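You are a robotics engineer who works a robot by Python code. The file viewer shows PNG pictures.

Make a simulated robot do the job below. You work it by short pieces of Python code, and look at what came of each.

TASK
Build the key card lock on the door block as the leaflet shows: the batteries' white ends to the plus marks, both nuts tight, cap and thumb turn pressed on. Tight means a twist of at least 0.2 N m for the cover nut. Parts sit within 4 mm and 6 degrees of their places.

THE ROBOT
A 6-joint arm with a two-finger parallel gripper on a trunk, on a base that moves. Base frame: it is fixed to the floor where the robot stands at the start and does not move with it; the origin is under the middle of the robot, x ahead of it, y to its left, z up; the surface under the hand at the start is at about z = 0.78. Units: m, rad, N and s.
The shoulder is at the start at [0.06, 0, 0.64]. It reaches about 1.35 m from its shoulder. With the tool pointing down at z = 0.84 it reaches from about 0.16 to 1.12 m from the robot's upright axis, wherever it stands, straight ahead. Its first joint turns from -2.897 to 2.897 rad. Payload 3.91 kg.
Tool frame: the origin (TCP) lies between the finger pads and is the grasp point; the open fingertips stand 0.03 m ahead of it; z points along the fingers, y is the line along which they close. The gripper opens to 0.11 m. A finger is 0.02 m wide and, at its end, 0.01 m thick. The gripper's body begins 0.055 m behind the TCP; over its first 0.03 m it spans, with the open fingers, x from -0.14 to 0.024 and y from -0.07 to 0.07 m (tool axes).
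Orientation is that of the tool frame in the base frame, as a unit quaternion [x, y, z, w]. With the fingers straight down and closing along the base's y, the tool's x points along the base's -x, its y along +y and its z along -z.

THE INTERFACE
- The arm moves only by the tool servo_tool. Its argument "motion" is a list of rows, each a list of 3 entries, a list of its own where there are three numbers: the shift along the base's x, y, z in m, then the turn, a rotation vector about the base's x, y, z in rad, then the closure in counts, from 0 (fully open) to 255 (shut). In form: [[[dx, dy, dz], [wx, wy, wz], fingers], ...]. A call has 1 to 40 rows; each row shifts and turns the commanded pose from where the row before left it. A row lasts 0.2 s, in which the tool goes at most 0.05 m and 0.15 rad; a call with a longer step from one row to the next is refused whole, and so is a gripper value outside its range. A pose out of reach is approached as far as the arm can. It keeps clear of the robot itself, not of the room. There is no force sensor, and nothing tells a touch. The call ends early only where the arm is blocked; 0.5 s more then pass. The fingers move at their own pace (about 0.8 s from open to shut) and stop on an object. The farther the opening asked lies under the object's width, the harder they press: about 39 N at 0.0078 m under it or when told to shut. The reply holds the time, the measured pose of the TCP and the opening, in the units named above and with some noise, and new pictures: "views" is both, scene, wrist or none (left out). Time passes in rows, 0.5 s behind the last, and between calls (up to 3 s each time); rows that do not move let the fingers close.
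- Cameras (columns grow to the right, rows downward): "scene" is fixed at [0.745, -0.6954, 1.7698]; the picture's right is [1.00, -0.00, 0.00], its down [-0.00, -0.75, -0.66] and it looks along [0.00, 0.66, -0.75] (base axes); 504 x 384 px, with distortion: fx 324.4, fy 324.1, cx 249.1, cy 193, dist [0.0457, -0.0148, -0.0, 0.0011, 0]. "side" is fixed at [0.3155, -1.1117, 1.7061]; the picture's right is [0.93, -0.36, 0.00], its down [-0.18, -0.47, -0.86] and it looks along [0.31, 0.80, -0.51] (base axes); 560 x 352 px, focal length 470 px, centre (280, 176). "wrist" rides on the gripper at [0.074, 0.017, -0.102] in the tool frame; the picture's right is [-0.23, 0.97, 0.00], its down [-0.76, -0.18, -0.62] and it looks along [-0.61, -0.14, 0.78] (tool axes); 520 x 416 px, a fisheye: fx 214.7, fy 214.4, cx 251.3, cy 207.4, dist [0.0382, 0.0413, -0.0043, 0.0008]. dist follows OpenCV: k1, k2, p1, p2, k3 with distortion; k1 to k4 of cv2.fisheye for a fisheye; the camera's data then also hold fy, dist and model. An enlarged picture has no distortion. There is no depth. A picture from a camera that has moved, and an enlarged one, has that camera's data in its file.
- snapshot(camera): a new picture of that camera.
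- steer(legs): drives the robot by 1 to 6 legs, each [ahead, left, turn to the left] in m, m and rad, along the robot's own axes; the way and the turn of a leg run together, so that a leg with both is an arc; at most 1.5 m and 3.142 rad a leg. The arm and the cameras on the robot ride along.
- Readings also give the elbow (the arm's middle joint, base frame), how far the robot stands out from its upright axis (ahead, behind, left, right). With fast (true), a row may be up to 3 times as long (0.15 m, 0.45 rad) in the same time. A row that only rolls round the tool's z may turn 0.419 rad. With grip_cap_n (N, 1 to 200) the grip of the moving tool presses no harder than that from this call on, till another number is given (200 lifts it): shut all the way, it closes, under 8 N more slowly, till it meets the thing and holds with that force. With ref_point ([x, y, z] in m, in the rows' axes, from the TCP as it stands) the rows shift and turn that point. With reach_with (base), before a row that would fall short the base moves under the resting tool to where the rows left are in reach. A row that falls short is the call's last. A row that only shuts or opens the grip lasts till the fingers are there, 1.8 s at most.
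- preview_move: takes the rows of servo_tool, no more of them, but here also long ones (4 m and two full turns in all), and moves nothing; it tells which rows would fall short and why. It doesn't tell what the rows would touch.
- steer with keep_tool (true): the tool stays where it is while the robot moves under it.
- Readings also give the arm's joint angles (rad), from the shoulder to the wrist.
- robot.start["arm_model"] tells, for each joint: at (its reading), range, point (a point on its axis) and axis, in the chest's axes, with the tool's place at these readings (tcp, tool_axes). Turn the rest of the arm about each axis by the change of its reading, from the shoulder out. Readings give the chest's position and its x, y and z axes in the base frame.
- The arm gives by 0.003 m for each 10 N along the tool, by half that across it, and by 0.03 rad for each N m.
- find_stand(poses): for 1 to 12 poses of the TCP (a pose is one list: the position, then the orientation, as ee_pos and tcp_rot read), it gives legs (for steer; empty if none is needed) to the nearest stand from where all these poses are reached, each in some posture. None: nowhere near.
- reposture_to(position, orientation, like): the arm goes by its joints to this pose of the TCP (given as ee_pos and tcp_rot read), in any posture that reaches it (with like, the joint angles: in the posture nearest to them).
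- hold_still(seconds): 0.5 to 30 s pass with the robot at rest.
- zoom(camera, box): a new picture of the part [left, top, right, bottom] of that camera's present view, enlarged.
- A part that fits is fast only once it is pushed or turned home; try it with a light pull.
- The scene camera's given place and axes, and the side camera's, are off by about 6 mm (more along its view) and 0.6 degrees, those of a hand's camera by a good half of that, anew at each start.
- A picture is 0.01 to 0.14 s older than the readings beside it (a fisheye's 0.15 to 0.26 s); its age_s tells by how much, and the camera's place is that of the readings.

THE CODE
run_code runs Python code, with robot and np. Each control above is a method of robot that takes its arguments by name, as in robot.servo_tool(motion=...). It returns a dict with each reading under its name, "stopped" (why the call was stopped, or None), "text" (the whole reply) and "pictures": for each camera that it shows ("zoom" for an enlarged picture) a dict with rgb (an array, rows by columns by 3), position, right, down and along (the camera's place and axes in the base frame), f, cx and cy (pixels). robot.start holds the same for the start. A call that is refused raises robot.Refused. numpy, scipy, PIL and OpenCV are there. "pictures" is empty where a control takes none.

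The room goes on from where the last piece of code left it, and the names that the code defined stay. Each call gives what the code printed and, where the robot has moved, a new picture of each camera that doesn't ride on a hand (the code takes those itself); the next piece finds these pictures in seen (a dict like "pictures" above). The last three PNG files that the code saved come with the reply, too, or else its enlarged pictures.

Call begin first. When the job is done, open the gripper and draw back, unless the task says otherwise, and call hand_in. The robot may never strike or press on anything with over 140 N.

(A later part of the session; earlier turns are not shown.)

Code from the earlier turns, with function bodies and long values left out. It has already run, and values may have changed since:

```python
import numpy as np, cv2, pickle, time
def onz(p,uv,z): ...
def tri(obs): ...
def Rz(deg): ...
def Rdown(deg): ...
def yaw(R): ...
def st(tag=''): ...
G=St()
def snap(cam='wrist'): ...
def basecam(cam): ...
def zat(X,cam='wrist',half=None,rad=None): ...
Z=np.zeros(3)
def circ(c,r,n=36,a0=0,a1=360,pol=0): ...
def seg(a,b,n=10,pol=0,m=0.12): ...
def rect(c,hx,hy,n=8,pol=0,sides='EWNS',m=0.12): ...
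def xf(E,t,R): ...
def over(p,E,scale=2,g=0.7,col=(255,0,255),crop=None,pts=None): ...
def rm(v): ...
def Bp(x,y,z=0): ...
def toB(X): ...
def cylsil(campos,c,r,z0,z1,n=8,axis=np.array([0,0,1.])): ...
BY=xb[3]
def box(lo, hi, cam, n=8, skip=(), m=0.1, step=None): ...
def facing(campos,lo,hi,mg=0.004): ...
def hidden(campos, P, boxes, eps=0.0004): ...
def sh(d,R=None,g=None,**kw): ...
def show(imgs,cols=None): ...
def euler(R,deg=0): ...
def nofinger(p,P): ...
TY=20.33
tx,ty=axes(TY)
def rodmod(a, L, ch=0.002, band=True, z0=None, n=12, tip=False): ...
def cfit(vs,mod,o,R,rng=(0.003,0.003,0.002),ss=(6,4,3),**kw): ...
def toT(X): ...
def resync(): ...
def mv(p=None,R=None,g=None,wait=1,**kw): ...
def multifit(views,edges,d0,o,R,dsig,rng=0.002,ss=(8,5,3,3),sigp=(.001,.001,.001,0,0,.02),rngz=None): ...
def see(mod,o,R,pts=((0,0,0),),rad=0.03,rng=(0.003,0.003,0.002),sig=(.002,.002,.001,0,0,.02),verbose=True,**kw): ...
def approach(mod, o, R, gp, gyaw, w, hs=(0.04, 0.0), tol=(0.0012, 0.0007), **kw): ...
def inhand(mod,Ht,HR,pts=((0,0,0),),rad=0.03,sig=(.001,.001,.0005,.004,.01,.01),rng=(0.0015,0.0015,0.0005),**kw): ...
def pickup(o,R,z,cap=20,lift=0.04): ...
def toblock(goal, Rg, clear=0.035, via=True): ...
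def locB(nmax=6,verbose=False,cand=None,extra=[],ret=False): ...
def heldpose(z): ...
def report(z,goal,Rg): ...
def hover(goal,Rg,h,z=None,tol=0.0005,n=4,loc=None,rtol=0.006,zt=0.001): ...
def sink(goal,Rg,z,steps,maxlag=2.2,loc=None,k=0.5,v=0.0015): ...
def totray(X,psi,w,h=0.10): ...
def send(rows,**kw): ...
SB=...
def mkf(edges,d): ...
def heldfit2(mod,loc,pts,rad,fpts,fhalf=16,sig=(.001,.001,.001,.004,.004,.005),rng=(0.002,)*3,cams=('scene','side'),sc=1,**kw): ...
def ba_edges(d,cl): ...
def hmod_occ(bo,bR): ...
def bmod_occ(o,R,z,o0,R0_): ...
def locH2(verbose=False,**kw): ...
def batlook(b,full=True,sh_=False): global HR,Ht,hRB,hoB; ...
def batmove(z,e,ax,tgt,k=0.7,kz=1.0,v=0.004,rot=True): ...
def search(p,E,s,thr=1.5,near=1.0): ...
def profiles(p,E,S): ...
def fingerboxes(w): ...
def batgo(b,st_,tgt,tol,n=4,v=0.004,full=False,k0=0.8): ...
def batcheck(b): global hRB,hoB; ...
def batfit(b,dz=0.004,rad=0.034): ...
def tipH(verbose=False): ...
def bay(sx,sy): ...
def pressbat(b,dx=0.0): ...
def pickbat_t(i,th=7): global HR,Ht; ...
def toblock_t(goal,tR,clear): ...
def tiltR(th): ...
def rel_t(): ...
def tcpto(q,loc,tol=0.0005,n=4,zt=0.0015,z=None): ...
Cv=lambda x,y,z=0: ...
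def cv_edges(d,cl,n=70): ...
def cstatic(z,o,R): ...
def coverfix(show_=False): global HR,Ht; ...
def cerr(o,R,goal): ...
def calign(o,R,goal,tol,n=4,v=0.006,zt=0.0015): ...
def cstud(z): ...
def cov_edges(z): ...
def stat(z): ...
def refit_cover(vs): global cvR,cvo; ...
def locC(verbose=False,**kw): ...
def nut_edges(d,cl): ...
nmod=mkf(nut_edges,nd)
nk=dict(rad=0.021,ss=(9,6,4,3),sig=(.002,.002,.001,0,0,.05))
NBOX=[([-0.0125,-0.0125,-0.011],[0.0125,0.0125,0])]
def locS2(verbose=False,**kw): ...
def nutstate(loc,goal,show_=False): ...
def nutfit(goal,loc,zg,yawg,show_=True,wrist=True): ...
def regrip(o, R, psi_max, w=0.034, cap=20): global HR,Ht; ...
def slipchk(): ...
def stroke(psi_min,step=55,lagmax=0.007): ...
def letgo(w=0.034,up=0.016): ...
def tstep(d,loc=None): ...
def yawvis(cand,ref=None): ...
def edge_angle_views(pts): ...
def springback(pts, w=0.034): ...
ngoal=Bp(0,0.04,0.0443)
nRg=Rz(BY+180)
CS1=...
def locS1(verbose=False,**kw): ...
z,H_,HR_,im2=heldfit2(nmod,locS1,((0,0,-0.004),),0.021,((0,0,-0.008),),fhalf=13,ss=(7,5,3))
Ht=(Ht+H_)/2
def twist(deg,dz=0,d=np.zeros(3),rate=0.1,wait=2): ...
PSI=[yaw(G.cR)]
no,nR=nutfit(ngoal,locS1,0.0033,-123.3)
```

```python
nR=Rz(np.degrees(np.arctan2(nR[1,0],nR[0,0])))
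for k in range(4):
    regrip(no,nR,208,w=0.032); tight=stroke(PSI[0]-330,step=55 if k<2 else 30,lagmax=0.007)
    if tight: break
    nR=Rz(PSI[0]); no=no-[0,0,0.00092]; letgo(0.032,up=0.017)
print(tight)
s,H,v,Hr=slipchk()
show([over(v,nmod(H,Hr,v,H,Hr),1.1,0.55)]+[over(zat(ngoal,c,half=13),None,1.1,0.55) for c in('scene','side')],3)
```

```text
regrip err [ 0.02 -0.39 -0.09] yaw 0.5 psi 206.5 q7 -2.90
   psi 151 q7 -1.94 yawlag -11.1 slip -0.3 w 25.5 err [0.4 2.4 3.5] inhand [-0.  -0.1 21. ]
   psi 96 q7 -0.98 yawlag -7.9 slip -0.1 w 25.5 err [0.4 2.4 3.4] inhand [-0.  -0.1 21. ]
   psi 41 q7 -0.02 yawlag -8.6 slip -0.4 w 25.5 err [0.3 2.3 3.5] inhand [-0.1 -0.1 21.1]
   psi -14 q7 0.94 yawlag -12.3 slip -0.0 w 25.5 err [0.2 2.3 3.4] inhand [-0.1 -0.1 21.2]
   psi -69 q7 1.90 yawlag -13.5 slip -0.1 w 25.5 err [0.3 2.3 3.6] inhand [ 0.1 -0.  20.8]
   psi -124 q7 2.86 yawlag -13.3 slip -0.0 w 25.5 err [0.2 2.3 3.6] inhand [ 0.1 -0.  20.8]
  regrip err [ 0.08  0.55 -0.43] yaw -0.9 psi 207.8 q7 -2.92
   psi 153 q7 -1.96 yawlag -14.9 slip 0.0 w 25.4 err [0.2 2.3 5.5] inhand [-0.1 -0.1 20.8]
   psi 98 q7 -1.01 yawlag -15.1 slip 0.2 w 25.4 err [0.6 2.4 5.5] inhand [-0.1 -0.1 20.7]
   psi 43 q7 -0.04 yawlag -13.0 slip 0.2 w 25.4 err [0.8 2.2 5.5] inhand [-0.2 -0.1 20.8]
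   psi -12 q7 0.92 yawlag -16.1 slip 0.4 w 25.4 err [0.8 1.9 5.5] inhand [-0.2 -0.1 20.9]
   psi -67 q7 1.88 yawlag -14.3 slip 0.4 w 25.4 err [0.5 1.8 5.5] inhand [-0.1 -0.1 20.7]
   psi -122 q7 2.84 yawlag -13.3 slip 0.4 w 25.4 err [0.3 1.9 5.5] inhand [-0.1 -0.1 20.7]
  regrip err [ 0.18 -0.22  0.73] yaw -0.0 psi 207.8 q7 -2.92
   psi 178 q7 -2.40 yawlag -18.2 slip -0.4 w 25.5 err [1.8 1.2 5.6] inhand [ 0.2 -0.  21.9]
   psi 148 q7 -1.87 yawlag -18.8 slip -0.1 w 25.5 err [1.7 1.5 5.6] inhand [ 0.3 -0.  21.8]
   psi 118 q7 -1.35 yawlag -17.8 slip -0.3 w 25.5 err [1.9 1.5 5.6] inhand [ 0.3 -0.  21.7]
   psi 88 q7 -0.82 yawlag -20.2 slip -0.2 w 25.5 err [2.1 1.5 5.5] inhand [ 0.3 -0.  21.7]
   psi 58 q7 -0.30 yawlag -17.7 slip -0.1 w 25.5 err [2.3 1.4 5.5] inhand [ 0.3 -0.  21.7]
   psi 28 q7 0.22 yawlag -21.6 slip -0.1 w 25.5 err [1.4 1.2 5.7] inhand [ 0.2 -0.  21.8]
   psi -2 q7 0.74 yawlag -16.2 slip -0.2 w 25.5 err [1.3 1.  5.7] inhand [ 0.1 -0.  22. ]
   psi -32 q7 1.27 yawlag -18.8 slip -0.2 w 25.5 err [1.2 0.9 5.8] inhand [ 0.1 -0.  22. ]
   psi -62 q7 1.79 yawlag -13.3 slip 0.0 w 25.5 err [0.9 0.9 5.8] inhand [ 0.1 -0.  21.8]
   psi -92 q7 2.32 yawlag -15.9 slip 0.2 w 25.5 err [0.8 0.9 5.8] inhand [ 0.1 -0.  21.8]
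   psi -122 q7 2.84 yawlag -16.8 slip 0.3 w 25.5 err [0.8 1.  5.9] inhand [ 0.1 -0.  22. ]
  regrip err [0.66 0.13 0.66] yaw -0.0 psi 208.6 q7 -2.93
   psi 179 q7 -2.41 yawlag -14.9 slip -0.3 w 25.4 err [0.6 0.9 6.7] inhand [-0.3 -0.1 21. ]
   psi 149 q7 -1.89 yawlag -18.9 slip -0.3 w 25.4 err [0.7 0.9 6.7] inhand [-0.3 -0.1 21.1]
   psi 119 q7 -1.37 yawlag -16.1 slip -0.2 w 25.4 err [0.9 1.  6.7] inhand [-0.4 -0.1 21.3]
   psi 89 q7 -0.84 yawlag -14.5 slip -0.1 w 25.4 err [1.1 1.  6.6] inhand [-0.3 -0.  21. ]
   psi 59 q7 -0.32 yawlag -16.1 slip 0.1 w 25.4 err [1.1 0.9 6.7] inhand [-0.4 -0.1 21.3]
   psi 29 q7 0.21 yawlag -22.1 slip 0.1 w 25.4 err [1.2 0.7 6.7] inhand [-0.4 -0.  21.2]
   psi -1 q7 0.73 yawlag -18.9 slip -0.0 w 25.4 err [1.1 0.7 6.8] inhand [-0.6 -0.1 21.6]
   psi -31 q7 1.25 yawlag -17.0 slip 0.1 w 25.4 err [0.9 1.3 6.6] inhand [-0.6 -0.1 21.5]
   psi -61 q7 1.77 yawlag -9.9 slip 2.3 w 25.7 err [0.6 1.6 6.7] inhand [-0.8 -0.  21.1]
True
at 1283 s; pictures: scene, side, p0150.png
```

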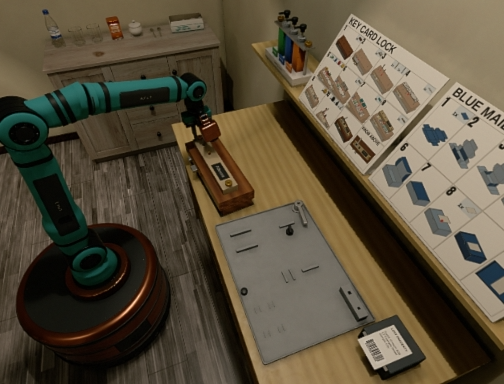

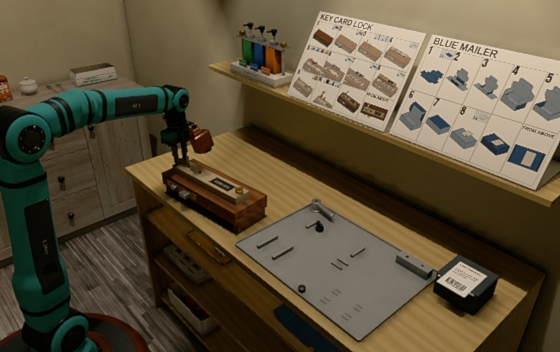

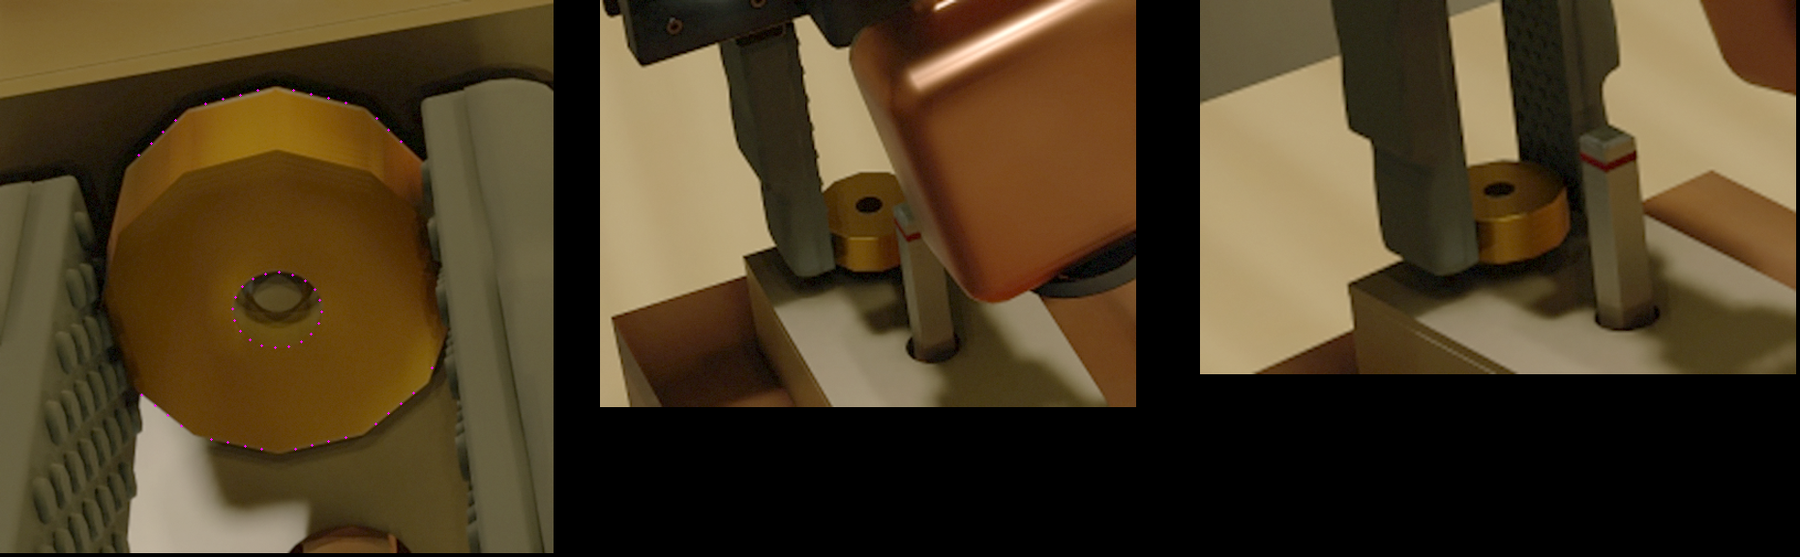

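```python
ynut=PSI[0]+s
letgo(0.032,up=0.017); sh([0,0,0],wait=1); G.cR=Rdown(yaw(G.R)); G.tR=G.cR.copy(); resync(); PSI[0]=yaw(G.cR); st()
no2,nR2,vs=see(nmod,ngoal,Rz(ynut),**nk); print('nut yaw',euler(nR2)[2],ynut)
regrip(no2,nR2,10,w=0.032,cap=39); y0=PSI[0]; print(G.w)
for i in range(8):
    s,lag=tstep(14 if i<2 else 7,locS1); print('      nut turned by %.1f'%(y0-PSI[0]-s))
    if abs(s)>8 or y0-PSI[0]-s>50: break
s,H,v,Hr=slipchk(); ynut=PSI[0]+s
show([over(v,nmod(H,Hr,v,H,Hr),1.1,0.55)]+[over(zat(ngoal,c,half=13),None,1.1,0.55) for c in('scene','side')],3)
PT1=[((0.085,0.082,0),30),((-0.06,0.082,0),30),((0,0.082,0),30),((0.04,0.082,0),30),((0.03,0.054,0.02),26),((-0.03,0.054,0.02),26),((0.085,0.04,0),30)]
d=springback(PT1,w=0.032)
```

```text
pos [0.5205 0.3822 0.9505] err mm [0. 0. 2.] yaw -62.42 roterr mrad [ 1. -3.  0.] w 0.0315 q7 1.78
  fit 62/64/68 med 0.33  shift mm [ 0.07 -0.06 -0.25] rot deg [ 0.    0.   -0.68] sd [0.03 0.08 0.15]
nut yaw -59.8 -59.118743047956315
  regrip err [ 0.03 -0.31 -0.22] yaw 0.0 psi 0.2 q7 0.69
0.0252
   psi -14 q7 0.9250 q1+q7+psi -6.8 yawlag read 6.2 cam 6.2 vis 11.5 slip 0.1 w 25.2 err [ 0.5 -0.8  2.7] inhand [-0.2 -0.1 20.7]
      nut turned by 13.9
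   psi -28 q7 1.1680 q1+q7+psi -6.1 yawlag read 6.4 cam 6.4 vis 10.7 slip 0.5 w 25.2 err [ 0.6 -0.9  2.7] inhand [-0.1 -0.1 20.7]
      nut turned by 27.5
   psi -35 q7 1.2900 q1+q7+psi -6.3 yawlag read 8.1 cam 8.1 vis 13.4 slip 0.6 w 25.2 err [ 0.6 -0.9  2.7] inhand [-0.1 -0.1 20.7]
      nut turned by 34.4
   psi -42 q7 1.4080 q1+q7+psi -10.5 yawlag read 10.1 cam 10.1 vis 13.1 slip 1.1 w 25.2 err [ 0.6 -0.9  2.7] inhand [-0.1 -0.1 20.6]
      nut turned by 40.9
   psi -49 q7 1.5310 q1+q7+psi -9.7 yawlag read 11.2 cam 11.2 vis 15.2 slip 1.4 w 25.2 err [ 0.7 -0.8  2.7] inhand [-0.  -0.1 20.5]
      nut turned by 47.6
   psi -56 q7 1.6510 q1+q7+psi -11.8 yawlag read 10.8 cam 10.8 vis 15.5 slip 1.6 w 25.2 err [ 0.7 -0.9  2.6] inhand [ 0.  -0.1 20.5]
      nut turned by 54.4
  loc 115/213 med 0.92 corr [-0.19  0.46 -0.35 -0.69  0.83  5.71] tool in B [ 0.07 40.07 64.67] [ -0.06   0.16 -81.51]
    inl 197 212 med 0.11
    inl 191 209 med 0.12
  spring-back: vision 21.8 mrad (0.73 N m), readings 10.7, q7 12.0
at 1300 s; pictures: scene, side, p0151.png
```

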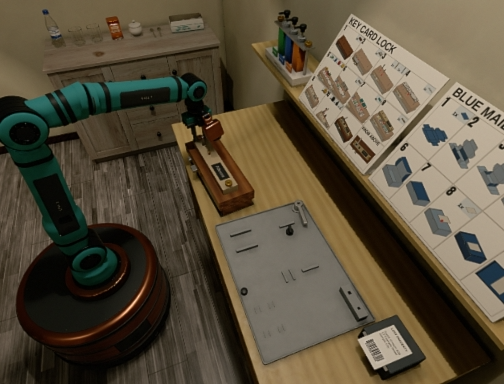

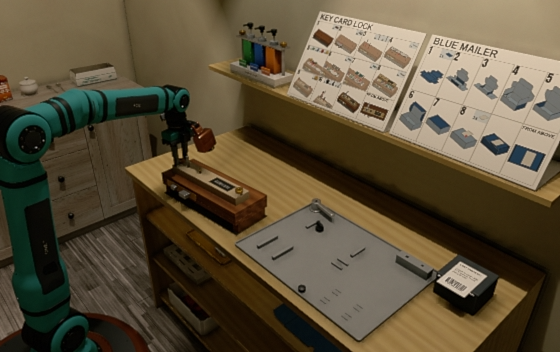

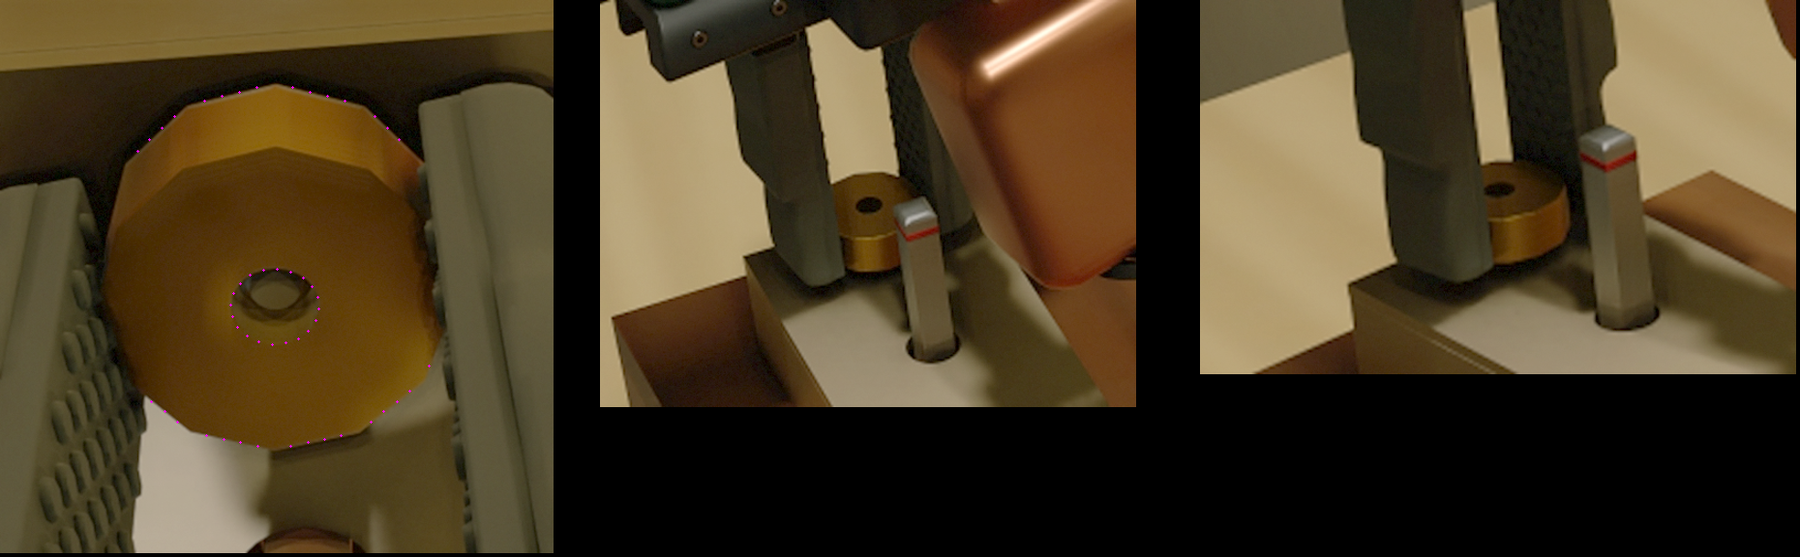

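```python
sh([0,0,0.02],v=0.008,wait=0); sh([0,0,0.03],v=0.015,wait=2)
nut1o,nut1R=nutfit(ngoal,locS1,0.0,ynut,show_=False)
SB.append(([-0.0135,0.0265,0.028],[0.0135,0.0535,0.044]))
G.cR=Rdown(yaw(G.R)); resync()
sc_=snap('scene'); lv0=onz(sc_,(297,205),0.82); print(toT(lv0))
lvf=[zat(lv0-0.035*ty-[0,0,0.015],c,half=24) for c in('scene','side')]
th0=onz(sc_,(290,231),0.80); thf=[zat(th0,c,half=12) for c in('scene','side')]
cp0=onz(sc_,(244,291),0.795); cpf=[zat(cp0,c,half=10) for c in('scene','side')]
show([over(v,None,1.1,0.55) for v in (lvf[0],thf[0],cpf[0],lvf[1],thf[1],cpf[1])],3)
```

```text
loc 276/340 med 0.21 corr [ 0.13  0.59 -1.03  0.48 -0.42 -0.42] tool in B [  0.59  41.17 115.72] [ -0.05   0.26 -82.51]
  fit 193/211/220 med 0.40  shift mm [ 0.03 -0.1  -0.16] rot deg [-0.54  0.03  0.26] sd [0.03 0.03 0.03]
  nut top in B [-0.01 39.9  44.14] yaw mod 30: 6.1 tilt [-0.58 -0.11]
[0.2224 0.0496 0.82  ]
at 1302 s; pictures: scene, side, p0152.png
```

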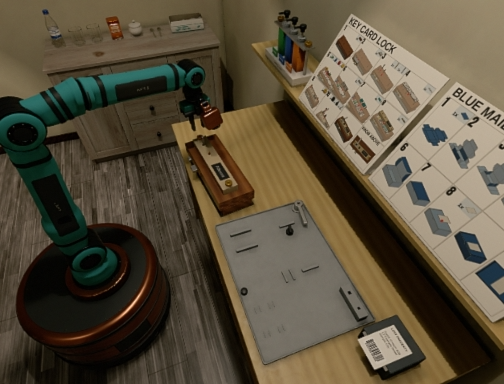

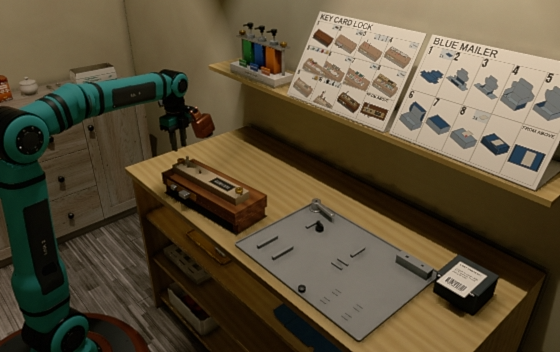

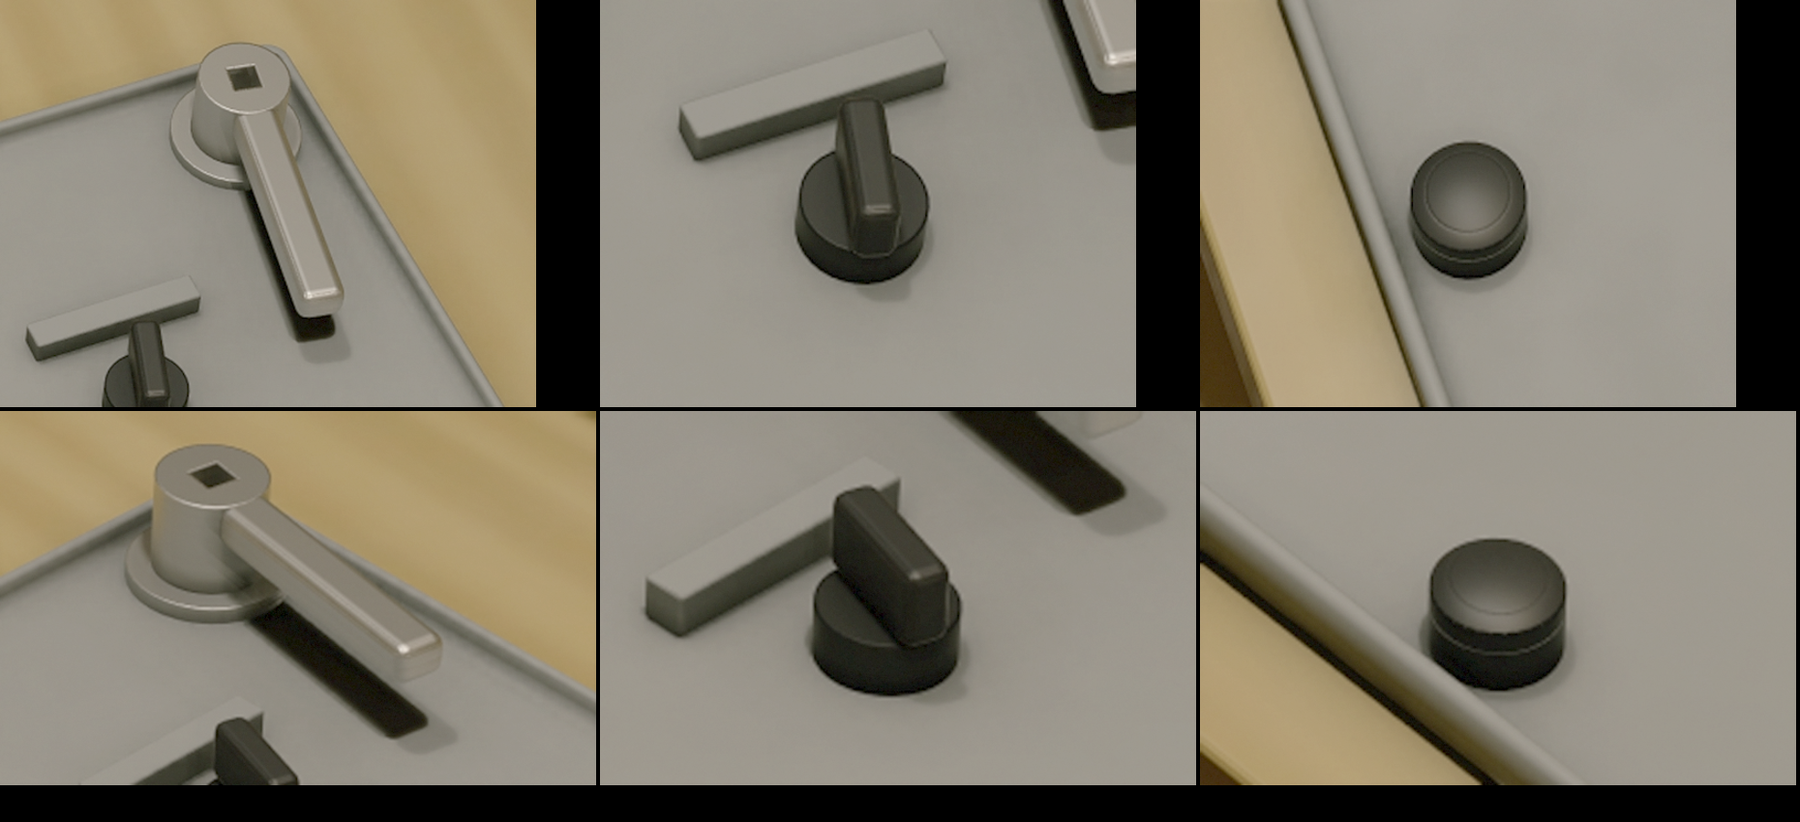

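```python
k_=1.065
Xh,e1=tri([(lvf[0],(243/k_,77/k_)),(lvf[1],(212/k_,(475-411)/k_))]); Xe,e2=tri([(lvf[0],(322/k_,291/k_)),(lvf[1],(418/k_,(640-411)/k_))]); print(toT(Xh),toT(Xe),e1,e2)
lyaw=np.degrees(np.arctan2(*(Xe-Xh)[1::-1])); print('arm yaw',lyaw,np.linalg.norm((Xe-Xh)[:2]))
totray(Xh-0.04*ty,TY-90,0.044,h=0.07); sh([0,0,0],wait=2)
lvv=[zat(Xh-[0,0,0.01],rad=0.03),zat((Xh+Xe)/2,rad=0.055)]
mv(Xh+[0,0,0.055],wait=2); lvv+=[zat(Xh-[0,0,0.01],rad=0.03)]
ld0=np.array([0.016,0.034,0.023,0.004,0.0045,0.007,0.095,0.003,0.015])
def lv_edges(d,cl):
    r,h,rf,hf,a,w,L,z0,z1=d[:9]; az=np.degrees(np.arctan2(cl[1],cl[0])); ob=np.hypot(cl[0],cl[1])/cl[2]
    def build(r,h,rf,hf,a,w,L,z0,z1):
        E=[circ([0,0,-0.0002],r-0.0001,40),rect([0,0,-0.0003],a,a,6,m=0.15),circ([0,0,-h+hf-0.0003],rf,48)]
        if ob>0.25: E.append(cylsil(cl,[0,0,0],r,-h+hf+0.002,-0.002,10))
        s=0.0005; E.append(box([0.02,-w+s,-z1+s],[L-s,w-s,-z0-s],facing(cl,[0.02,-0.007,-0.015],[0.095,0.007,-0.003],0.012),[16,4,3],skip=('x',),m=0.06))
        return np.vstack(E)
    E=build(*d[:9]); E0=build(*ld0)
    k=~hidden(cl,E0[:,:3],[([0.01,-0.008,-0.016],[0.096,0.008,-0.002])],eps=0.002)
    # flange points behind the hub
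    P=E0[:,:3]; t=np.linspace(0.02,1,40)[:,None,None]; Q=P+t*(cl-P)*(0.04/np.maximum(cl[2]-P[:,2:3],0.04))
    k&=~((np.hypot(Q[...,0],Q[...,1])<0.0155)&(Q[...,2]<-0.001)).any(0)|(P[:,2]>-0.001)|(np.hypot(P[:,0],P[:,1])<0.017)
    return E[k]
lo_,lR_=Xh.copy(),Rz(lyaw)
show([over(z,xf(lv_edges(ld0,(z['position']-lo_)@lR_),lo_,lR_),1.1,0.6) for z in lvv+lvf],3)
```

```text
[0.2321 0.0575 0.8195] [ 0.2167 -0.0333  0.819 ] [0.07, 0.07] [0.05, 0.05]
arm yaw -79.27492428211589 0.09212614848426075
at 1312 s; pictures: scene, side, p0153.png
```

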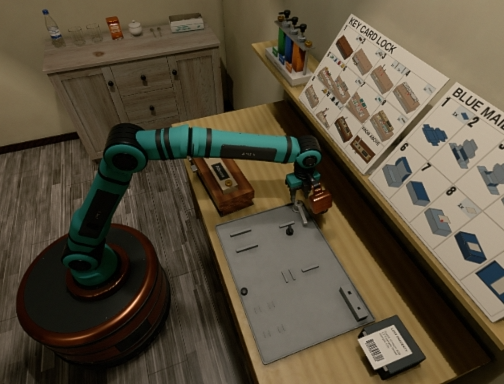

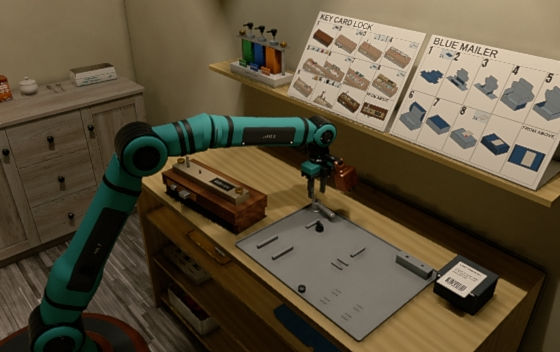

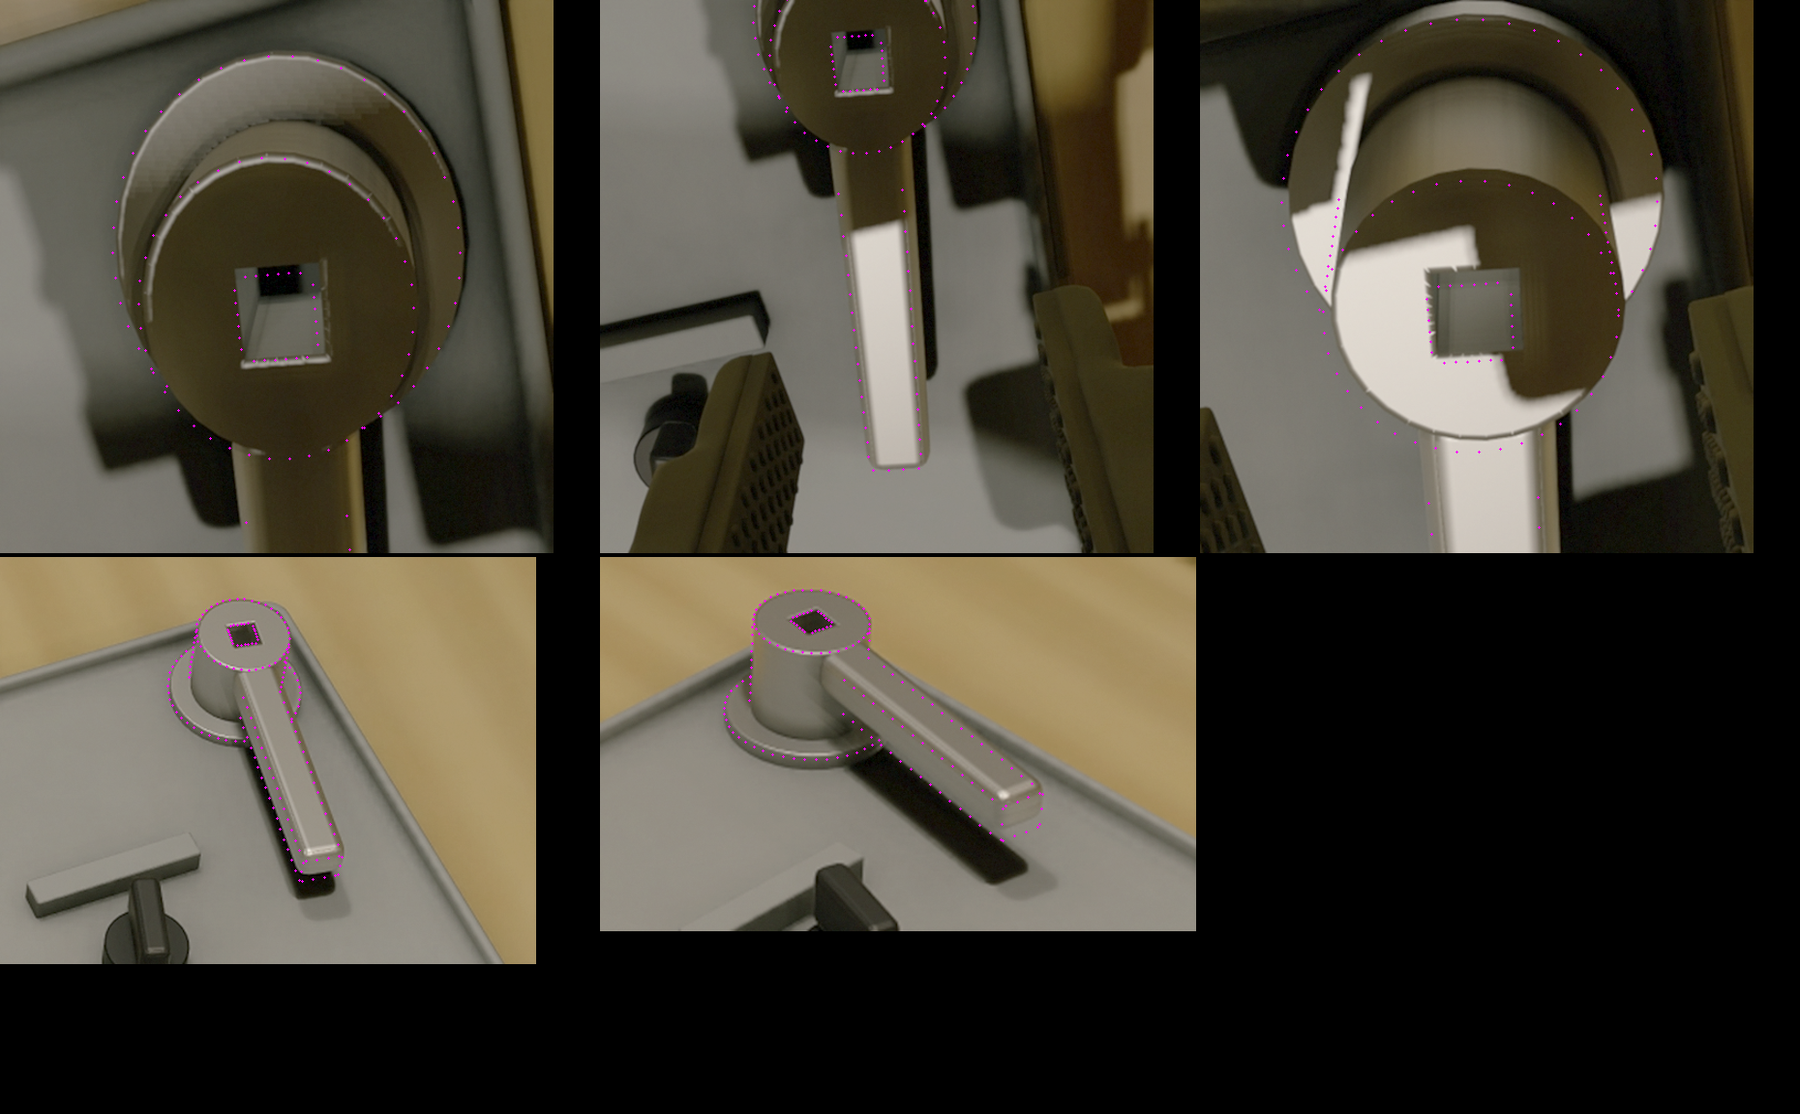

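```python
ld0=np.array([0.0157,0.034,0.0225,0.004,0.005,0.0075,0.094,0.001,0.013])
lo_,lR_,ld,ims=multifit(lvv+lvf,lv_edges,ld0,Xh.copy(),Rz(lyaw),[.0005,.0003,.0005,.001,.0004,.0007,.002,.001,.001],rng=0.003,rngz=0.0015,ss=(9,6,4,3),sigp=(.001,.001,.001,0,0,.02))
show(ims,3)
```

```text
t [-0.5  -0.75  0.25]
  t [-0.5  -0.75 -1.5 ]
  t [-0.5  -1.5   0.25]
fit inl 426/627/766 med 0.65 px
[0.9179 0.0947 0.8192] [ -0.    -0.   -98.69] [15.9  33.9  22.69  5.1   4.91  6.96 92.9   1.95 15.85] [0.03 0.29 0.04 0.3  0.03 0.06 0.16 0.14 0.2 ]
at 1312 s; pictures: p0154.png
```

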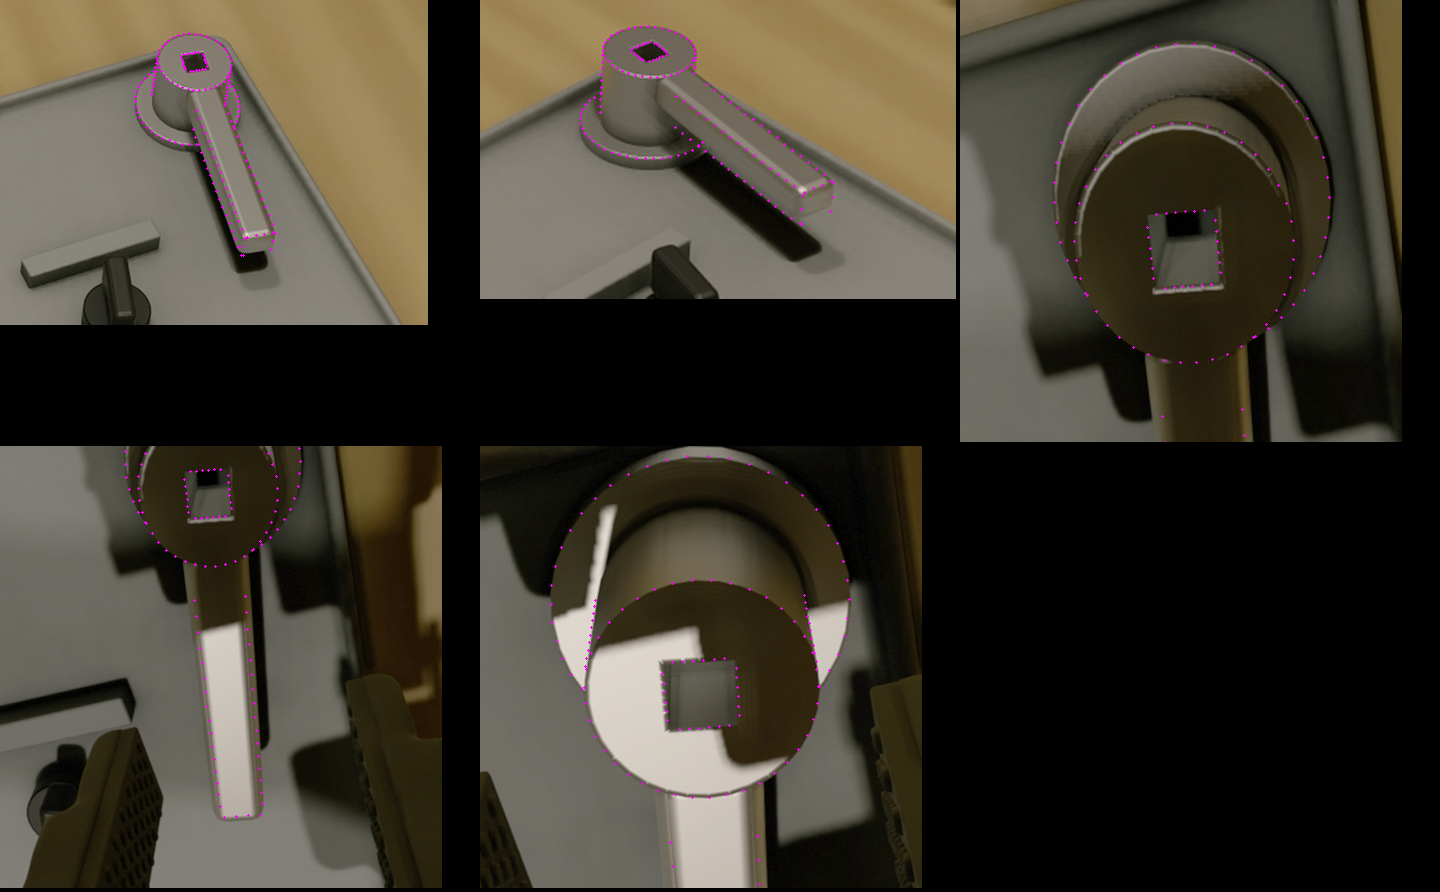

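```python
def rsil(cl,c0,w,h,rr,x0,x1,n):
    # silhouette lines of a rounded bar along x, section centre c0=(y,z), half sizes w,h
    E=[]
    for s in(1,-1):
        p=np.array(c0,float)
        for it in range(3):
            v=cl[1:]-p; v/=np.linalg.norm(v); nrm=s*np.array([v[1],-v[0]])
            p=np.array(c0)+np.array([w-rr,h-rr])*np.clip(nrm*30,-1,1)+rr*nrm
        E.append(seg([x0,p[0],p[1]],[x1,p[0],p[1]],n,m=0.03))
    return np.vstack(E)
ld0=np.array([0.0159,0.0336,0.0228,0.0045,0.0049,0.008,0.094,0.0005,0.0135])
def lv_edges(d,cl):
    az=np.degrees(np.arctan2(cl[1],cl[0])); ob=np.hypot(cl[0],cl[1])/cl[2]
    def build(r,h,rf,hf,a,w,L,z0,z1):
        E=[circ([0,0,-0.0002],r-0.0001,40),rect([0,0,-0.0003],a,a,6,m=0.15),circ([0,0,-h+hf-0.0003],rf,48)]
        if ob>0.25: E.append(cylsil(cl,[0,0,0],r,-h+hf+0.002,-0.002,10))
        return np.vstack(E)
    E=build(*d[:9]); E0=build(*ld0)
    k=~hidden(cl,E0[:,:3],[([0.01,-0.009,-0.015],[0.096,0.009,-0.001])],eps=0.0)
    P=E0[:,:3]; t=np.linspace(0.02,1,40)[:,None,None]; Q=P+t*(cl-P)*(0.04/np.maximum(cl[2]-P[:,2:3],0.04))
    k&=~((np.hypot(Q[...,0],Q[...,1])<0.0165)&(Q[...,2]<-0.001)).any(0)|(P[:,2]>-0.001)|(np.hypot(P[:,0],P[:,1])<0.017)
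    w,L,z0,z1=d[5:9]
    return np.vstack([E[k],rsil(cl,(0,-(z0+z1)/2),w,(z1-z0)/2,0.002,0.03,0.09,18)])
lo_,lR_,ld,ims=multifit(lvv+lvf,lv_edges,ld0,lo_,lR_,[.0003,.0001,.0005,.001,.0003,.0007,0,.0007,.001],rng=0.002,rngz=0.0015,ss=(7,5,3,3),sigp=(.001,.001,.001,0,0,.02))
lvmod=mkf(lv_edges,ld)
lk=dict(pts=((0,0,-0.01),(0.05,0,-0.005)),rad=0.034,ss=(7,5,3),sig=(.002,.002,.001,0,0,.015))
o,R,vs,e=approach(lvmod,lo_,lR_,(0,0,0.015),0,0.042,hs=(0.035,0.018,0.0),tol=(0.0012,0.0008),**lk); st()
show(ims[:2]+ims[3:4]+[over(z,lvmod(o,R,z,o,R),0.85) for z in vs]+[over(zat(o,'side',half=20),None,0.85)],3)
```

```text
t [ 0.25  0.25 -0.  ]
  t [-0.   -0.25  0.25]
  t [-0.25 -0.75  1.  ]
fit inl 435/574/701 med 0.56 px
[0.918  0.0949 0.8191] [ -0.    -0.   -99.06] [15.96 33.6  22.79  4.79  4.93  7.33 94.    1.36 15.29] [0.03 0.1  0.05 0.14 0.03 0.07 0.   0.25 0.18]
  fit 109/158/294 med 0.59  shift mm [0.14 0.24 0.58] rot deg [ 0.    0.   -0.25] sd [0.02 0.08 0.16]
   grasp err (tool axes) [ -1.    -0.7  -32.87] yaw 0.26
  fit 106/149/274 med 0.46  shift mm [ 0.02 -0.08  0.13] rot deg [0.   0.   0.27] sd [0.02 0.08 0.14]
   grasp err (tool axes) [ -0.2    1.06 -18.91] yaw 0.11
  fit 110/140/244 med 0.42  shift mm [-0.06  0.41  0.65] rot deg [0.  0.  0.1] sd [0.02 0.08 0.13]
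   grasp err (tool axes) [ 0.56 -0.39  0.49] yaw 0.05
 pos [0.9177 0.0965 0.834 ] err mm [0.2 0.7 0.7] yaw -78.55 roterr mrad [-1. -4.  7.] w 0.0423 q7 1.48
at 1317 s; pictures: scene, side, p0155.png
```

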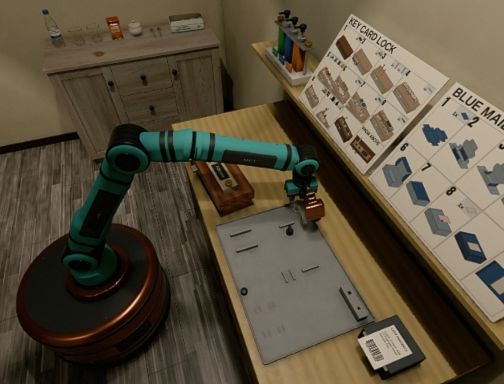

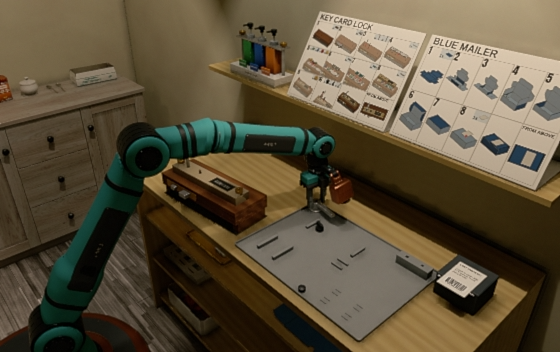

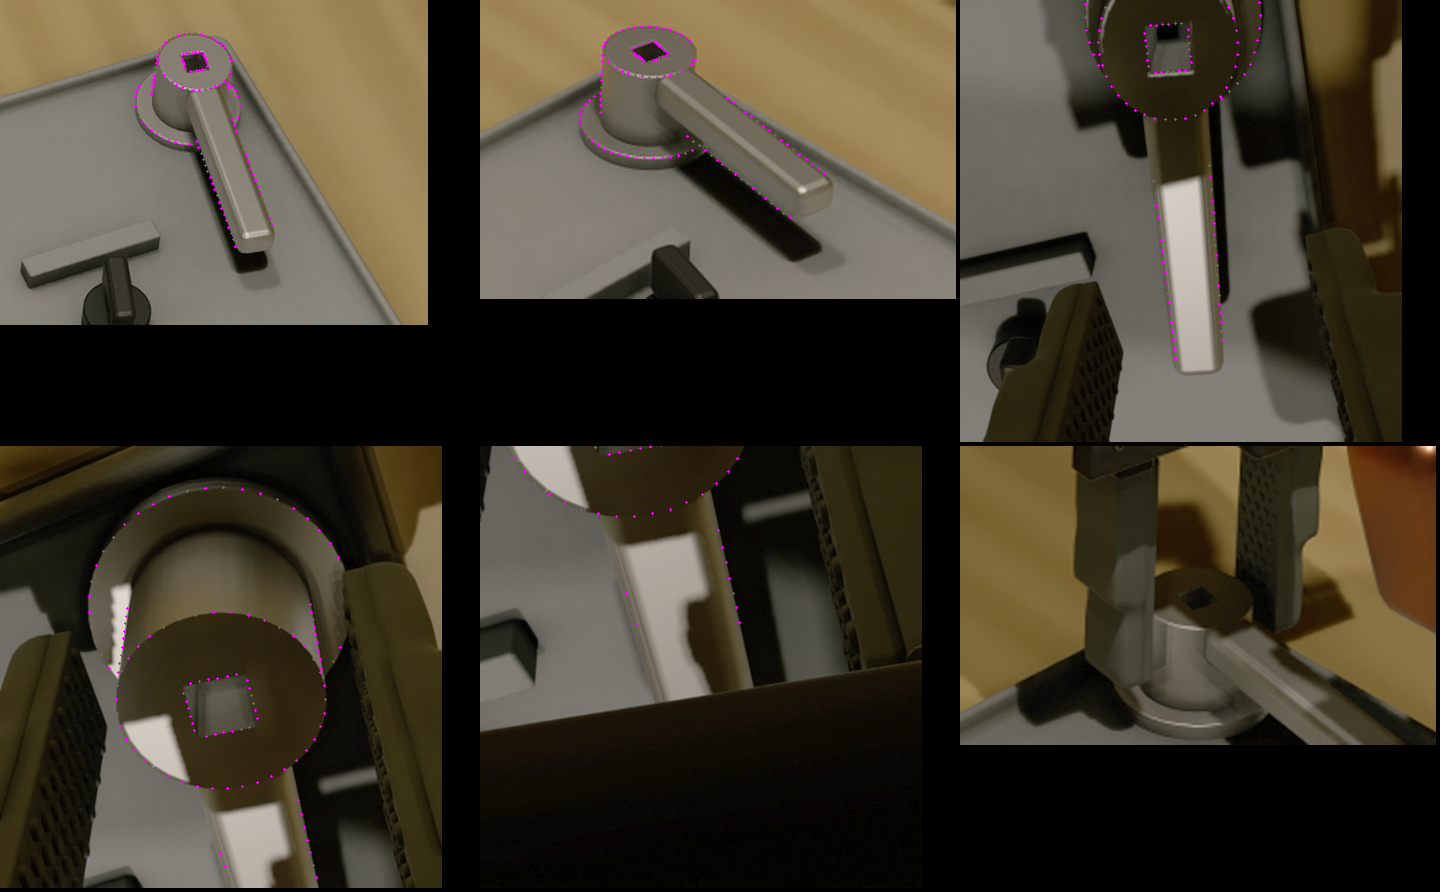

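```python
Ht,HR=pickup(o,R,vs[0],cap=30,lift=0.04); Ht[1]=0; st()
Ht,HR,ims=inhand(lvmod,Ht,HR,pts=lk['pts'],rad=0.034,sig=(.001,.0005,.001,.004,.02,.02),ss=(7,5,3))
o,R=heldpose(basecam('wrist'))
F=[zat(o+R@[0.035,0,-0.012],c,half=24) for c in('scene','side')]
show(ims+[over(v,lvmod(o,R,v,o,R),1) for v in F],2)
```

```text
gripped w 0.0313
lifted w 0.0313
 pos [0.9162 0.0969 0.8724] err mm [-1.3  1.1 -0.9] yaw -78.80 roterr mrad [ 2. -1.  2.] w 0.0313 q7 1.49
  fit 83/114/190 med 0.46  shift mm [ 0.01 -0.03  0.07] rot deg [-0.01 -0.27 -0.91] sd [0.09 0.04 0.14]
   in hand [-0.51 -0.03 14.58] turned [-0.01 -0.27 -0.91]
at 1320 s; pictures: scene, side, p0156.png
```

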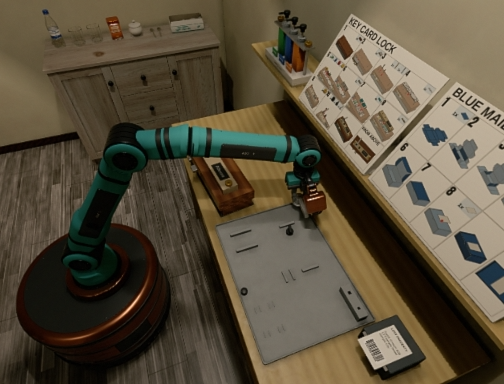

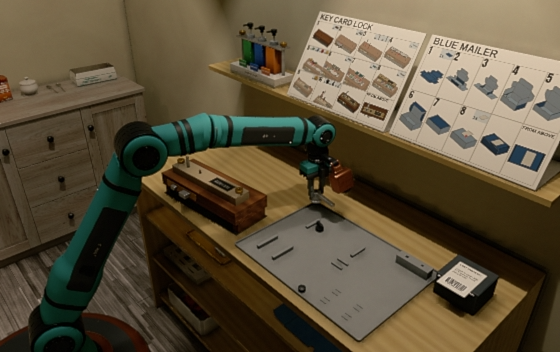

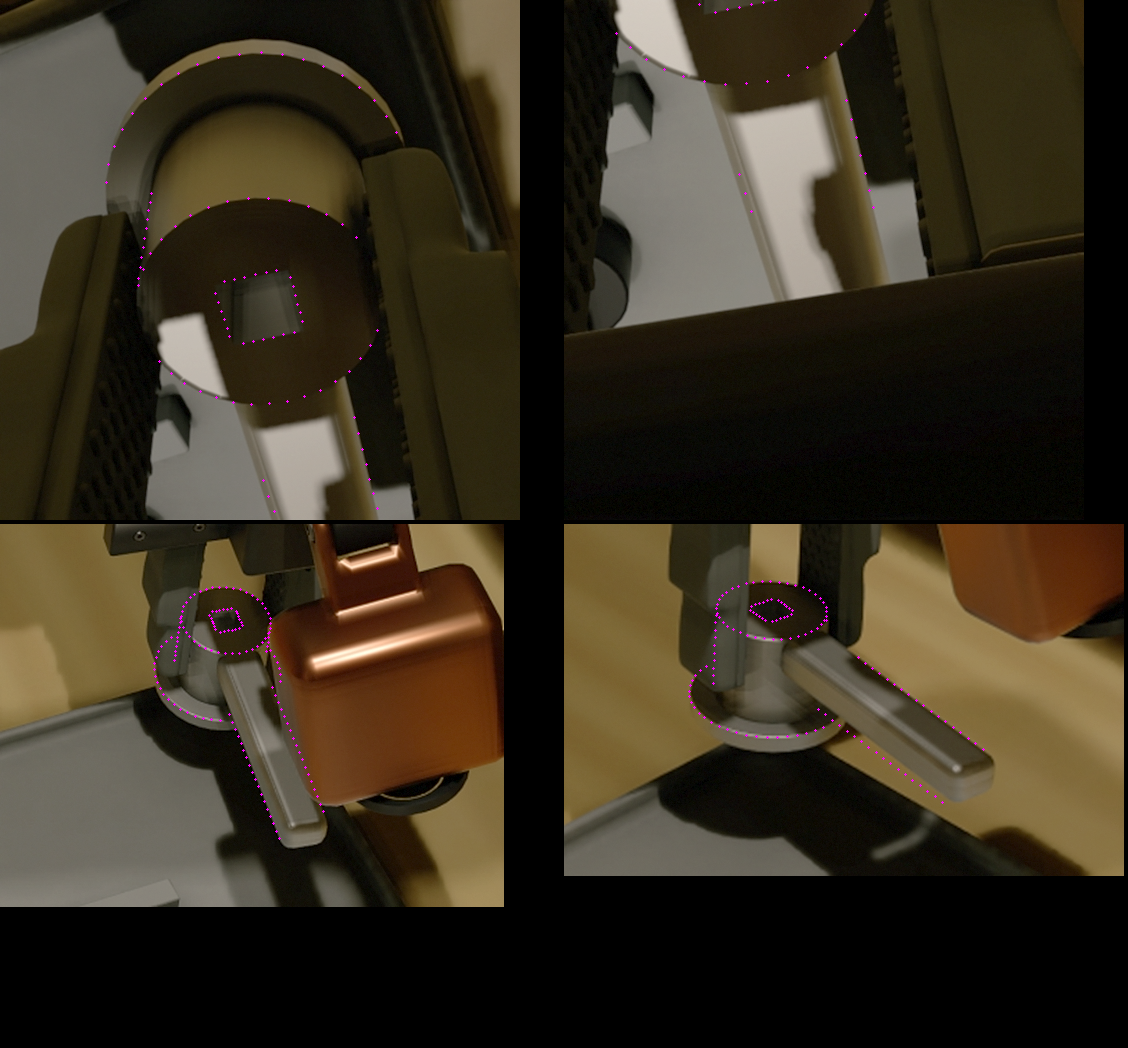

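```python
ld[7:9]=[0.0008,0.0128]; ld[5]=0.0078; lvmod=mkf(lv_edges,ld)
resync(); G.tR=G.cR.copy(); mv(G.pos+[0,0,0.03],v=0.02); mv(G.pos-0.14*tx+[0,0,0.03],v=0.03)
G.heldbox=[([-0.016,-0.016,-0.034],[0.016,0.016,0]),([-0.022,-0.022,-0.034],[0.022,0.022,-0.029]),([0,-0.008,-0.013],[0.094,0.008,0])]
lgoal=Bp(0,0,0.0626); lRg=Rz(BY)
toblock(lgoal,lRg,clear=0.06); st()
CL=[((0,0.045,0.03),36),((-0.06,0.082,0),30),((-0.03,0.054,0.02),26),((0.0,-0.064,0.029),34),((-0.065,-0.08,-0.005),32),((-0.045,0.0,0.0),36),((0.085,0.082,0),30),((0.085,-0.07,0),30),((-0.02,-0.125,0.029),30),((0.03,0.054,0.029),26)]
def locL(verbose=False,**kw): return locB(cand=CL,nmax=9,verbose=verbose,**kw)
z,H_,HR_,im2=heldfit2(lvmod,locL,((0,0,-0.012),),0.034,((0.03,0,-0.012),),fhalf=22,sig=(.001,.001,.001,.004,.006,.02),ss=(7,5,3))
Ht,HR=H_,HR_; report(z,lgoal,lRg)
stm=rodmod(0.004,0.04,n=14)
def steelfit(loc,L=0.04):
    vs,ex=loc(False,ret=True,extra=[zat(Bp(0,0,0.055),half=34)]); V=ex+[zat(Bp(0,0,0.055),c,half=14) for c in('scene','side')]
    def m_(o,R,z,o0,R0_):
        f=rodmod(0.004,L,n=14); W=f(o0,R0_,z,o0,R0_); k=nofinger(z,W[:,:3])
        if G.heldbox is not None:
            ho_,hR_=heldpose(vs[0]); k&=~hidden((z['position']-ho_)@hR_,(W[:,:3]-ho_)@hR_,G.heldbox,eps=-0.0005)
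        return f(o,R,z,o0,R0_)[k]
    o,R,info=cfit(V,m_,Bp(0,0,0.072),Rz(BY),rng=(0.003,0.003,0.0005),sig=(.002,.002,.0005,.03,.03,.08),ss=(9,6,4,3)); print('steel top',np.round(toB(o)*1000,2),euler(R,BY))
    return o,R,[over(v,m_(o,R,v,o,R),1) for v in V]
so,sR,im3=steelfit(locL); show(im2+im3,3)
```

```text
pos [0.5417 0.3447 1.004 ] err mm [ 2.3 -0.9  1. ] yaw 25.88 roterr mrad [-0.  0.  1.] w 0.0313 q7 0.17
  loc 774/851 med 0.19 corr [-0.25  1.64 -0.15  0.9   0.95 -0.58] tool in B [  2.01  -0.4  136.51] [ 0.05  0.01 -0.83]
  fit 185/273/397 med 0.61  shift mm [-0.19  0.11  0.09] rot deg [-0.14  0.17 -0.68] sd [0.04 0.04 0.06]
   in hand [-0.61  0.04 14.74] [0.05 0.21 0.68]
   part-goal [ 2.62 -0.35 59.17] rot [-0.24  0.09 -0.65] lag 1.3
  fit 100/107/110 med 0.24  shift mm [-0.03  0.21 -0.32] rot deg [-0.23  0.1  -0.01] sd [0.07 0.26 0.17]
steel top [ 0.4   0.87 71.68] [-0.16  0.19 -0.01]
at 1330 s; pictures: scene, side, p0157.png
```

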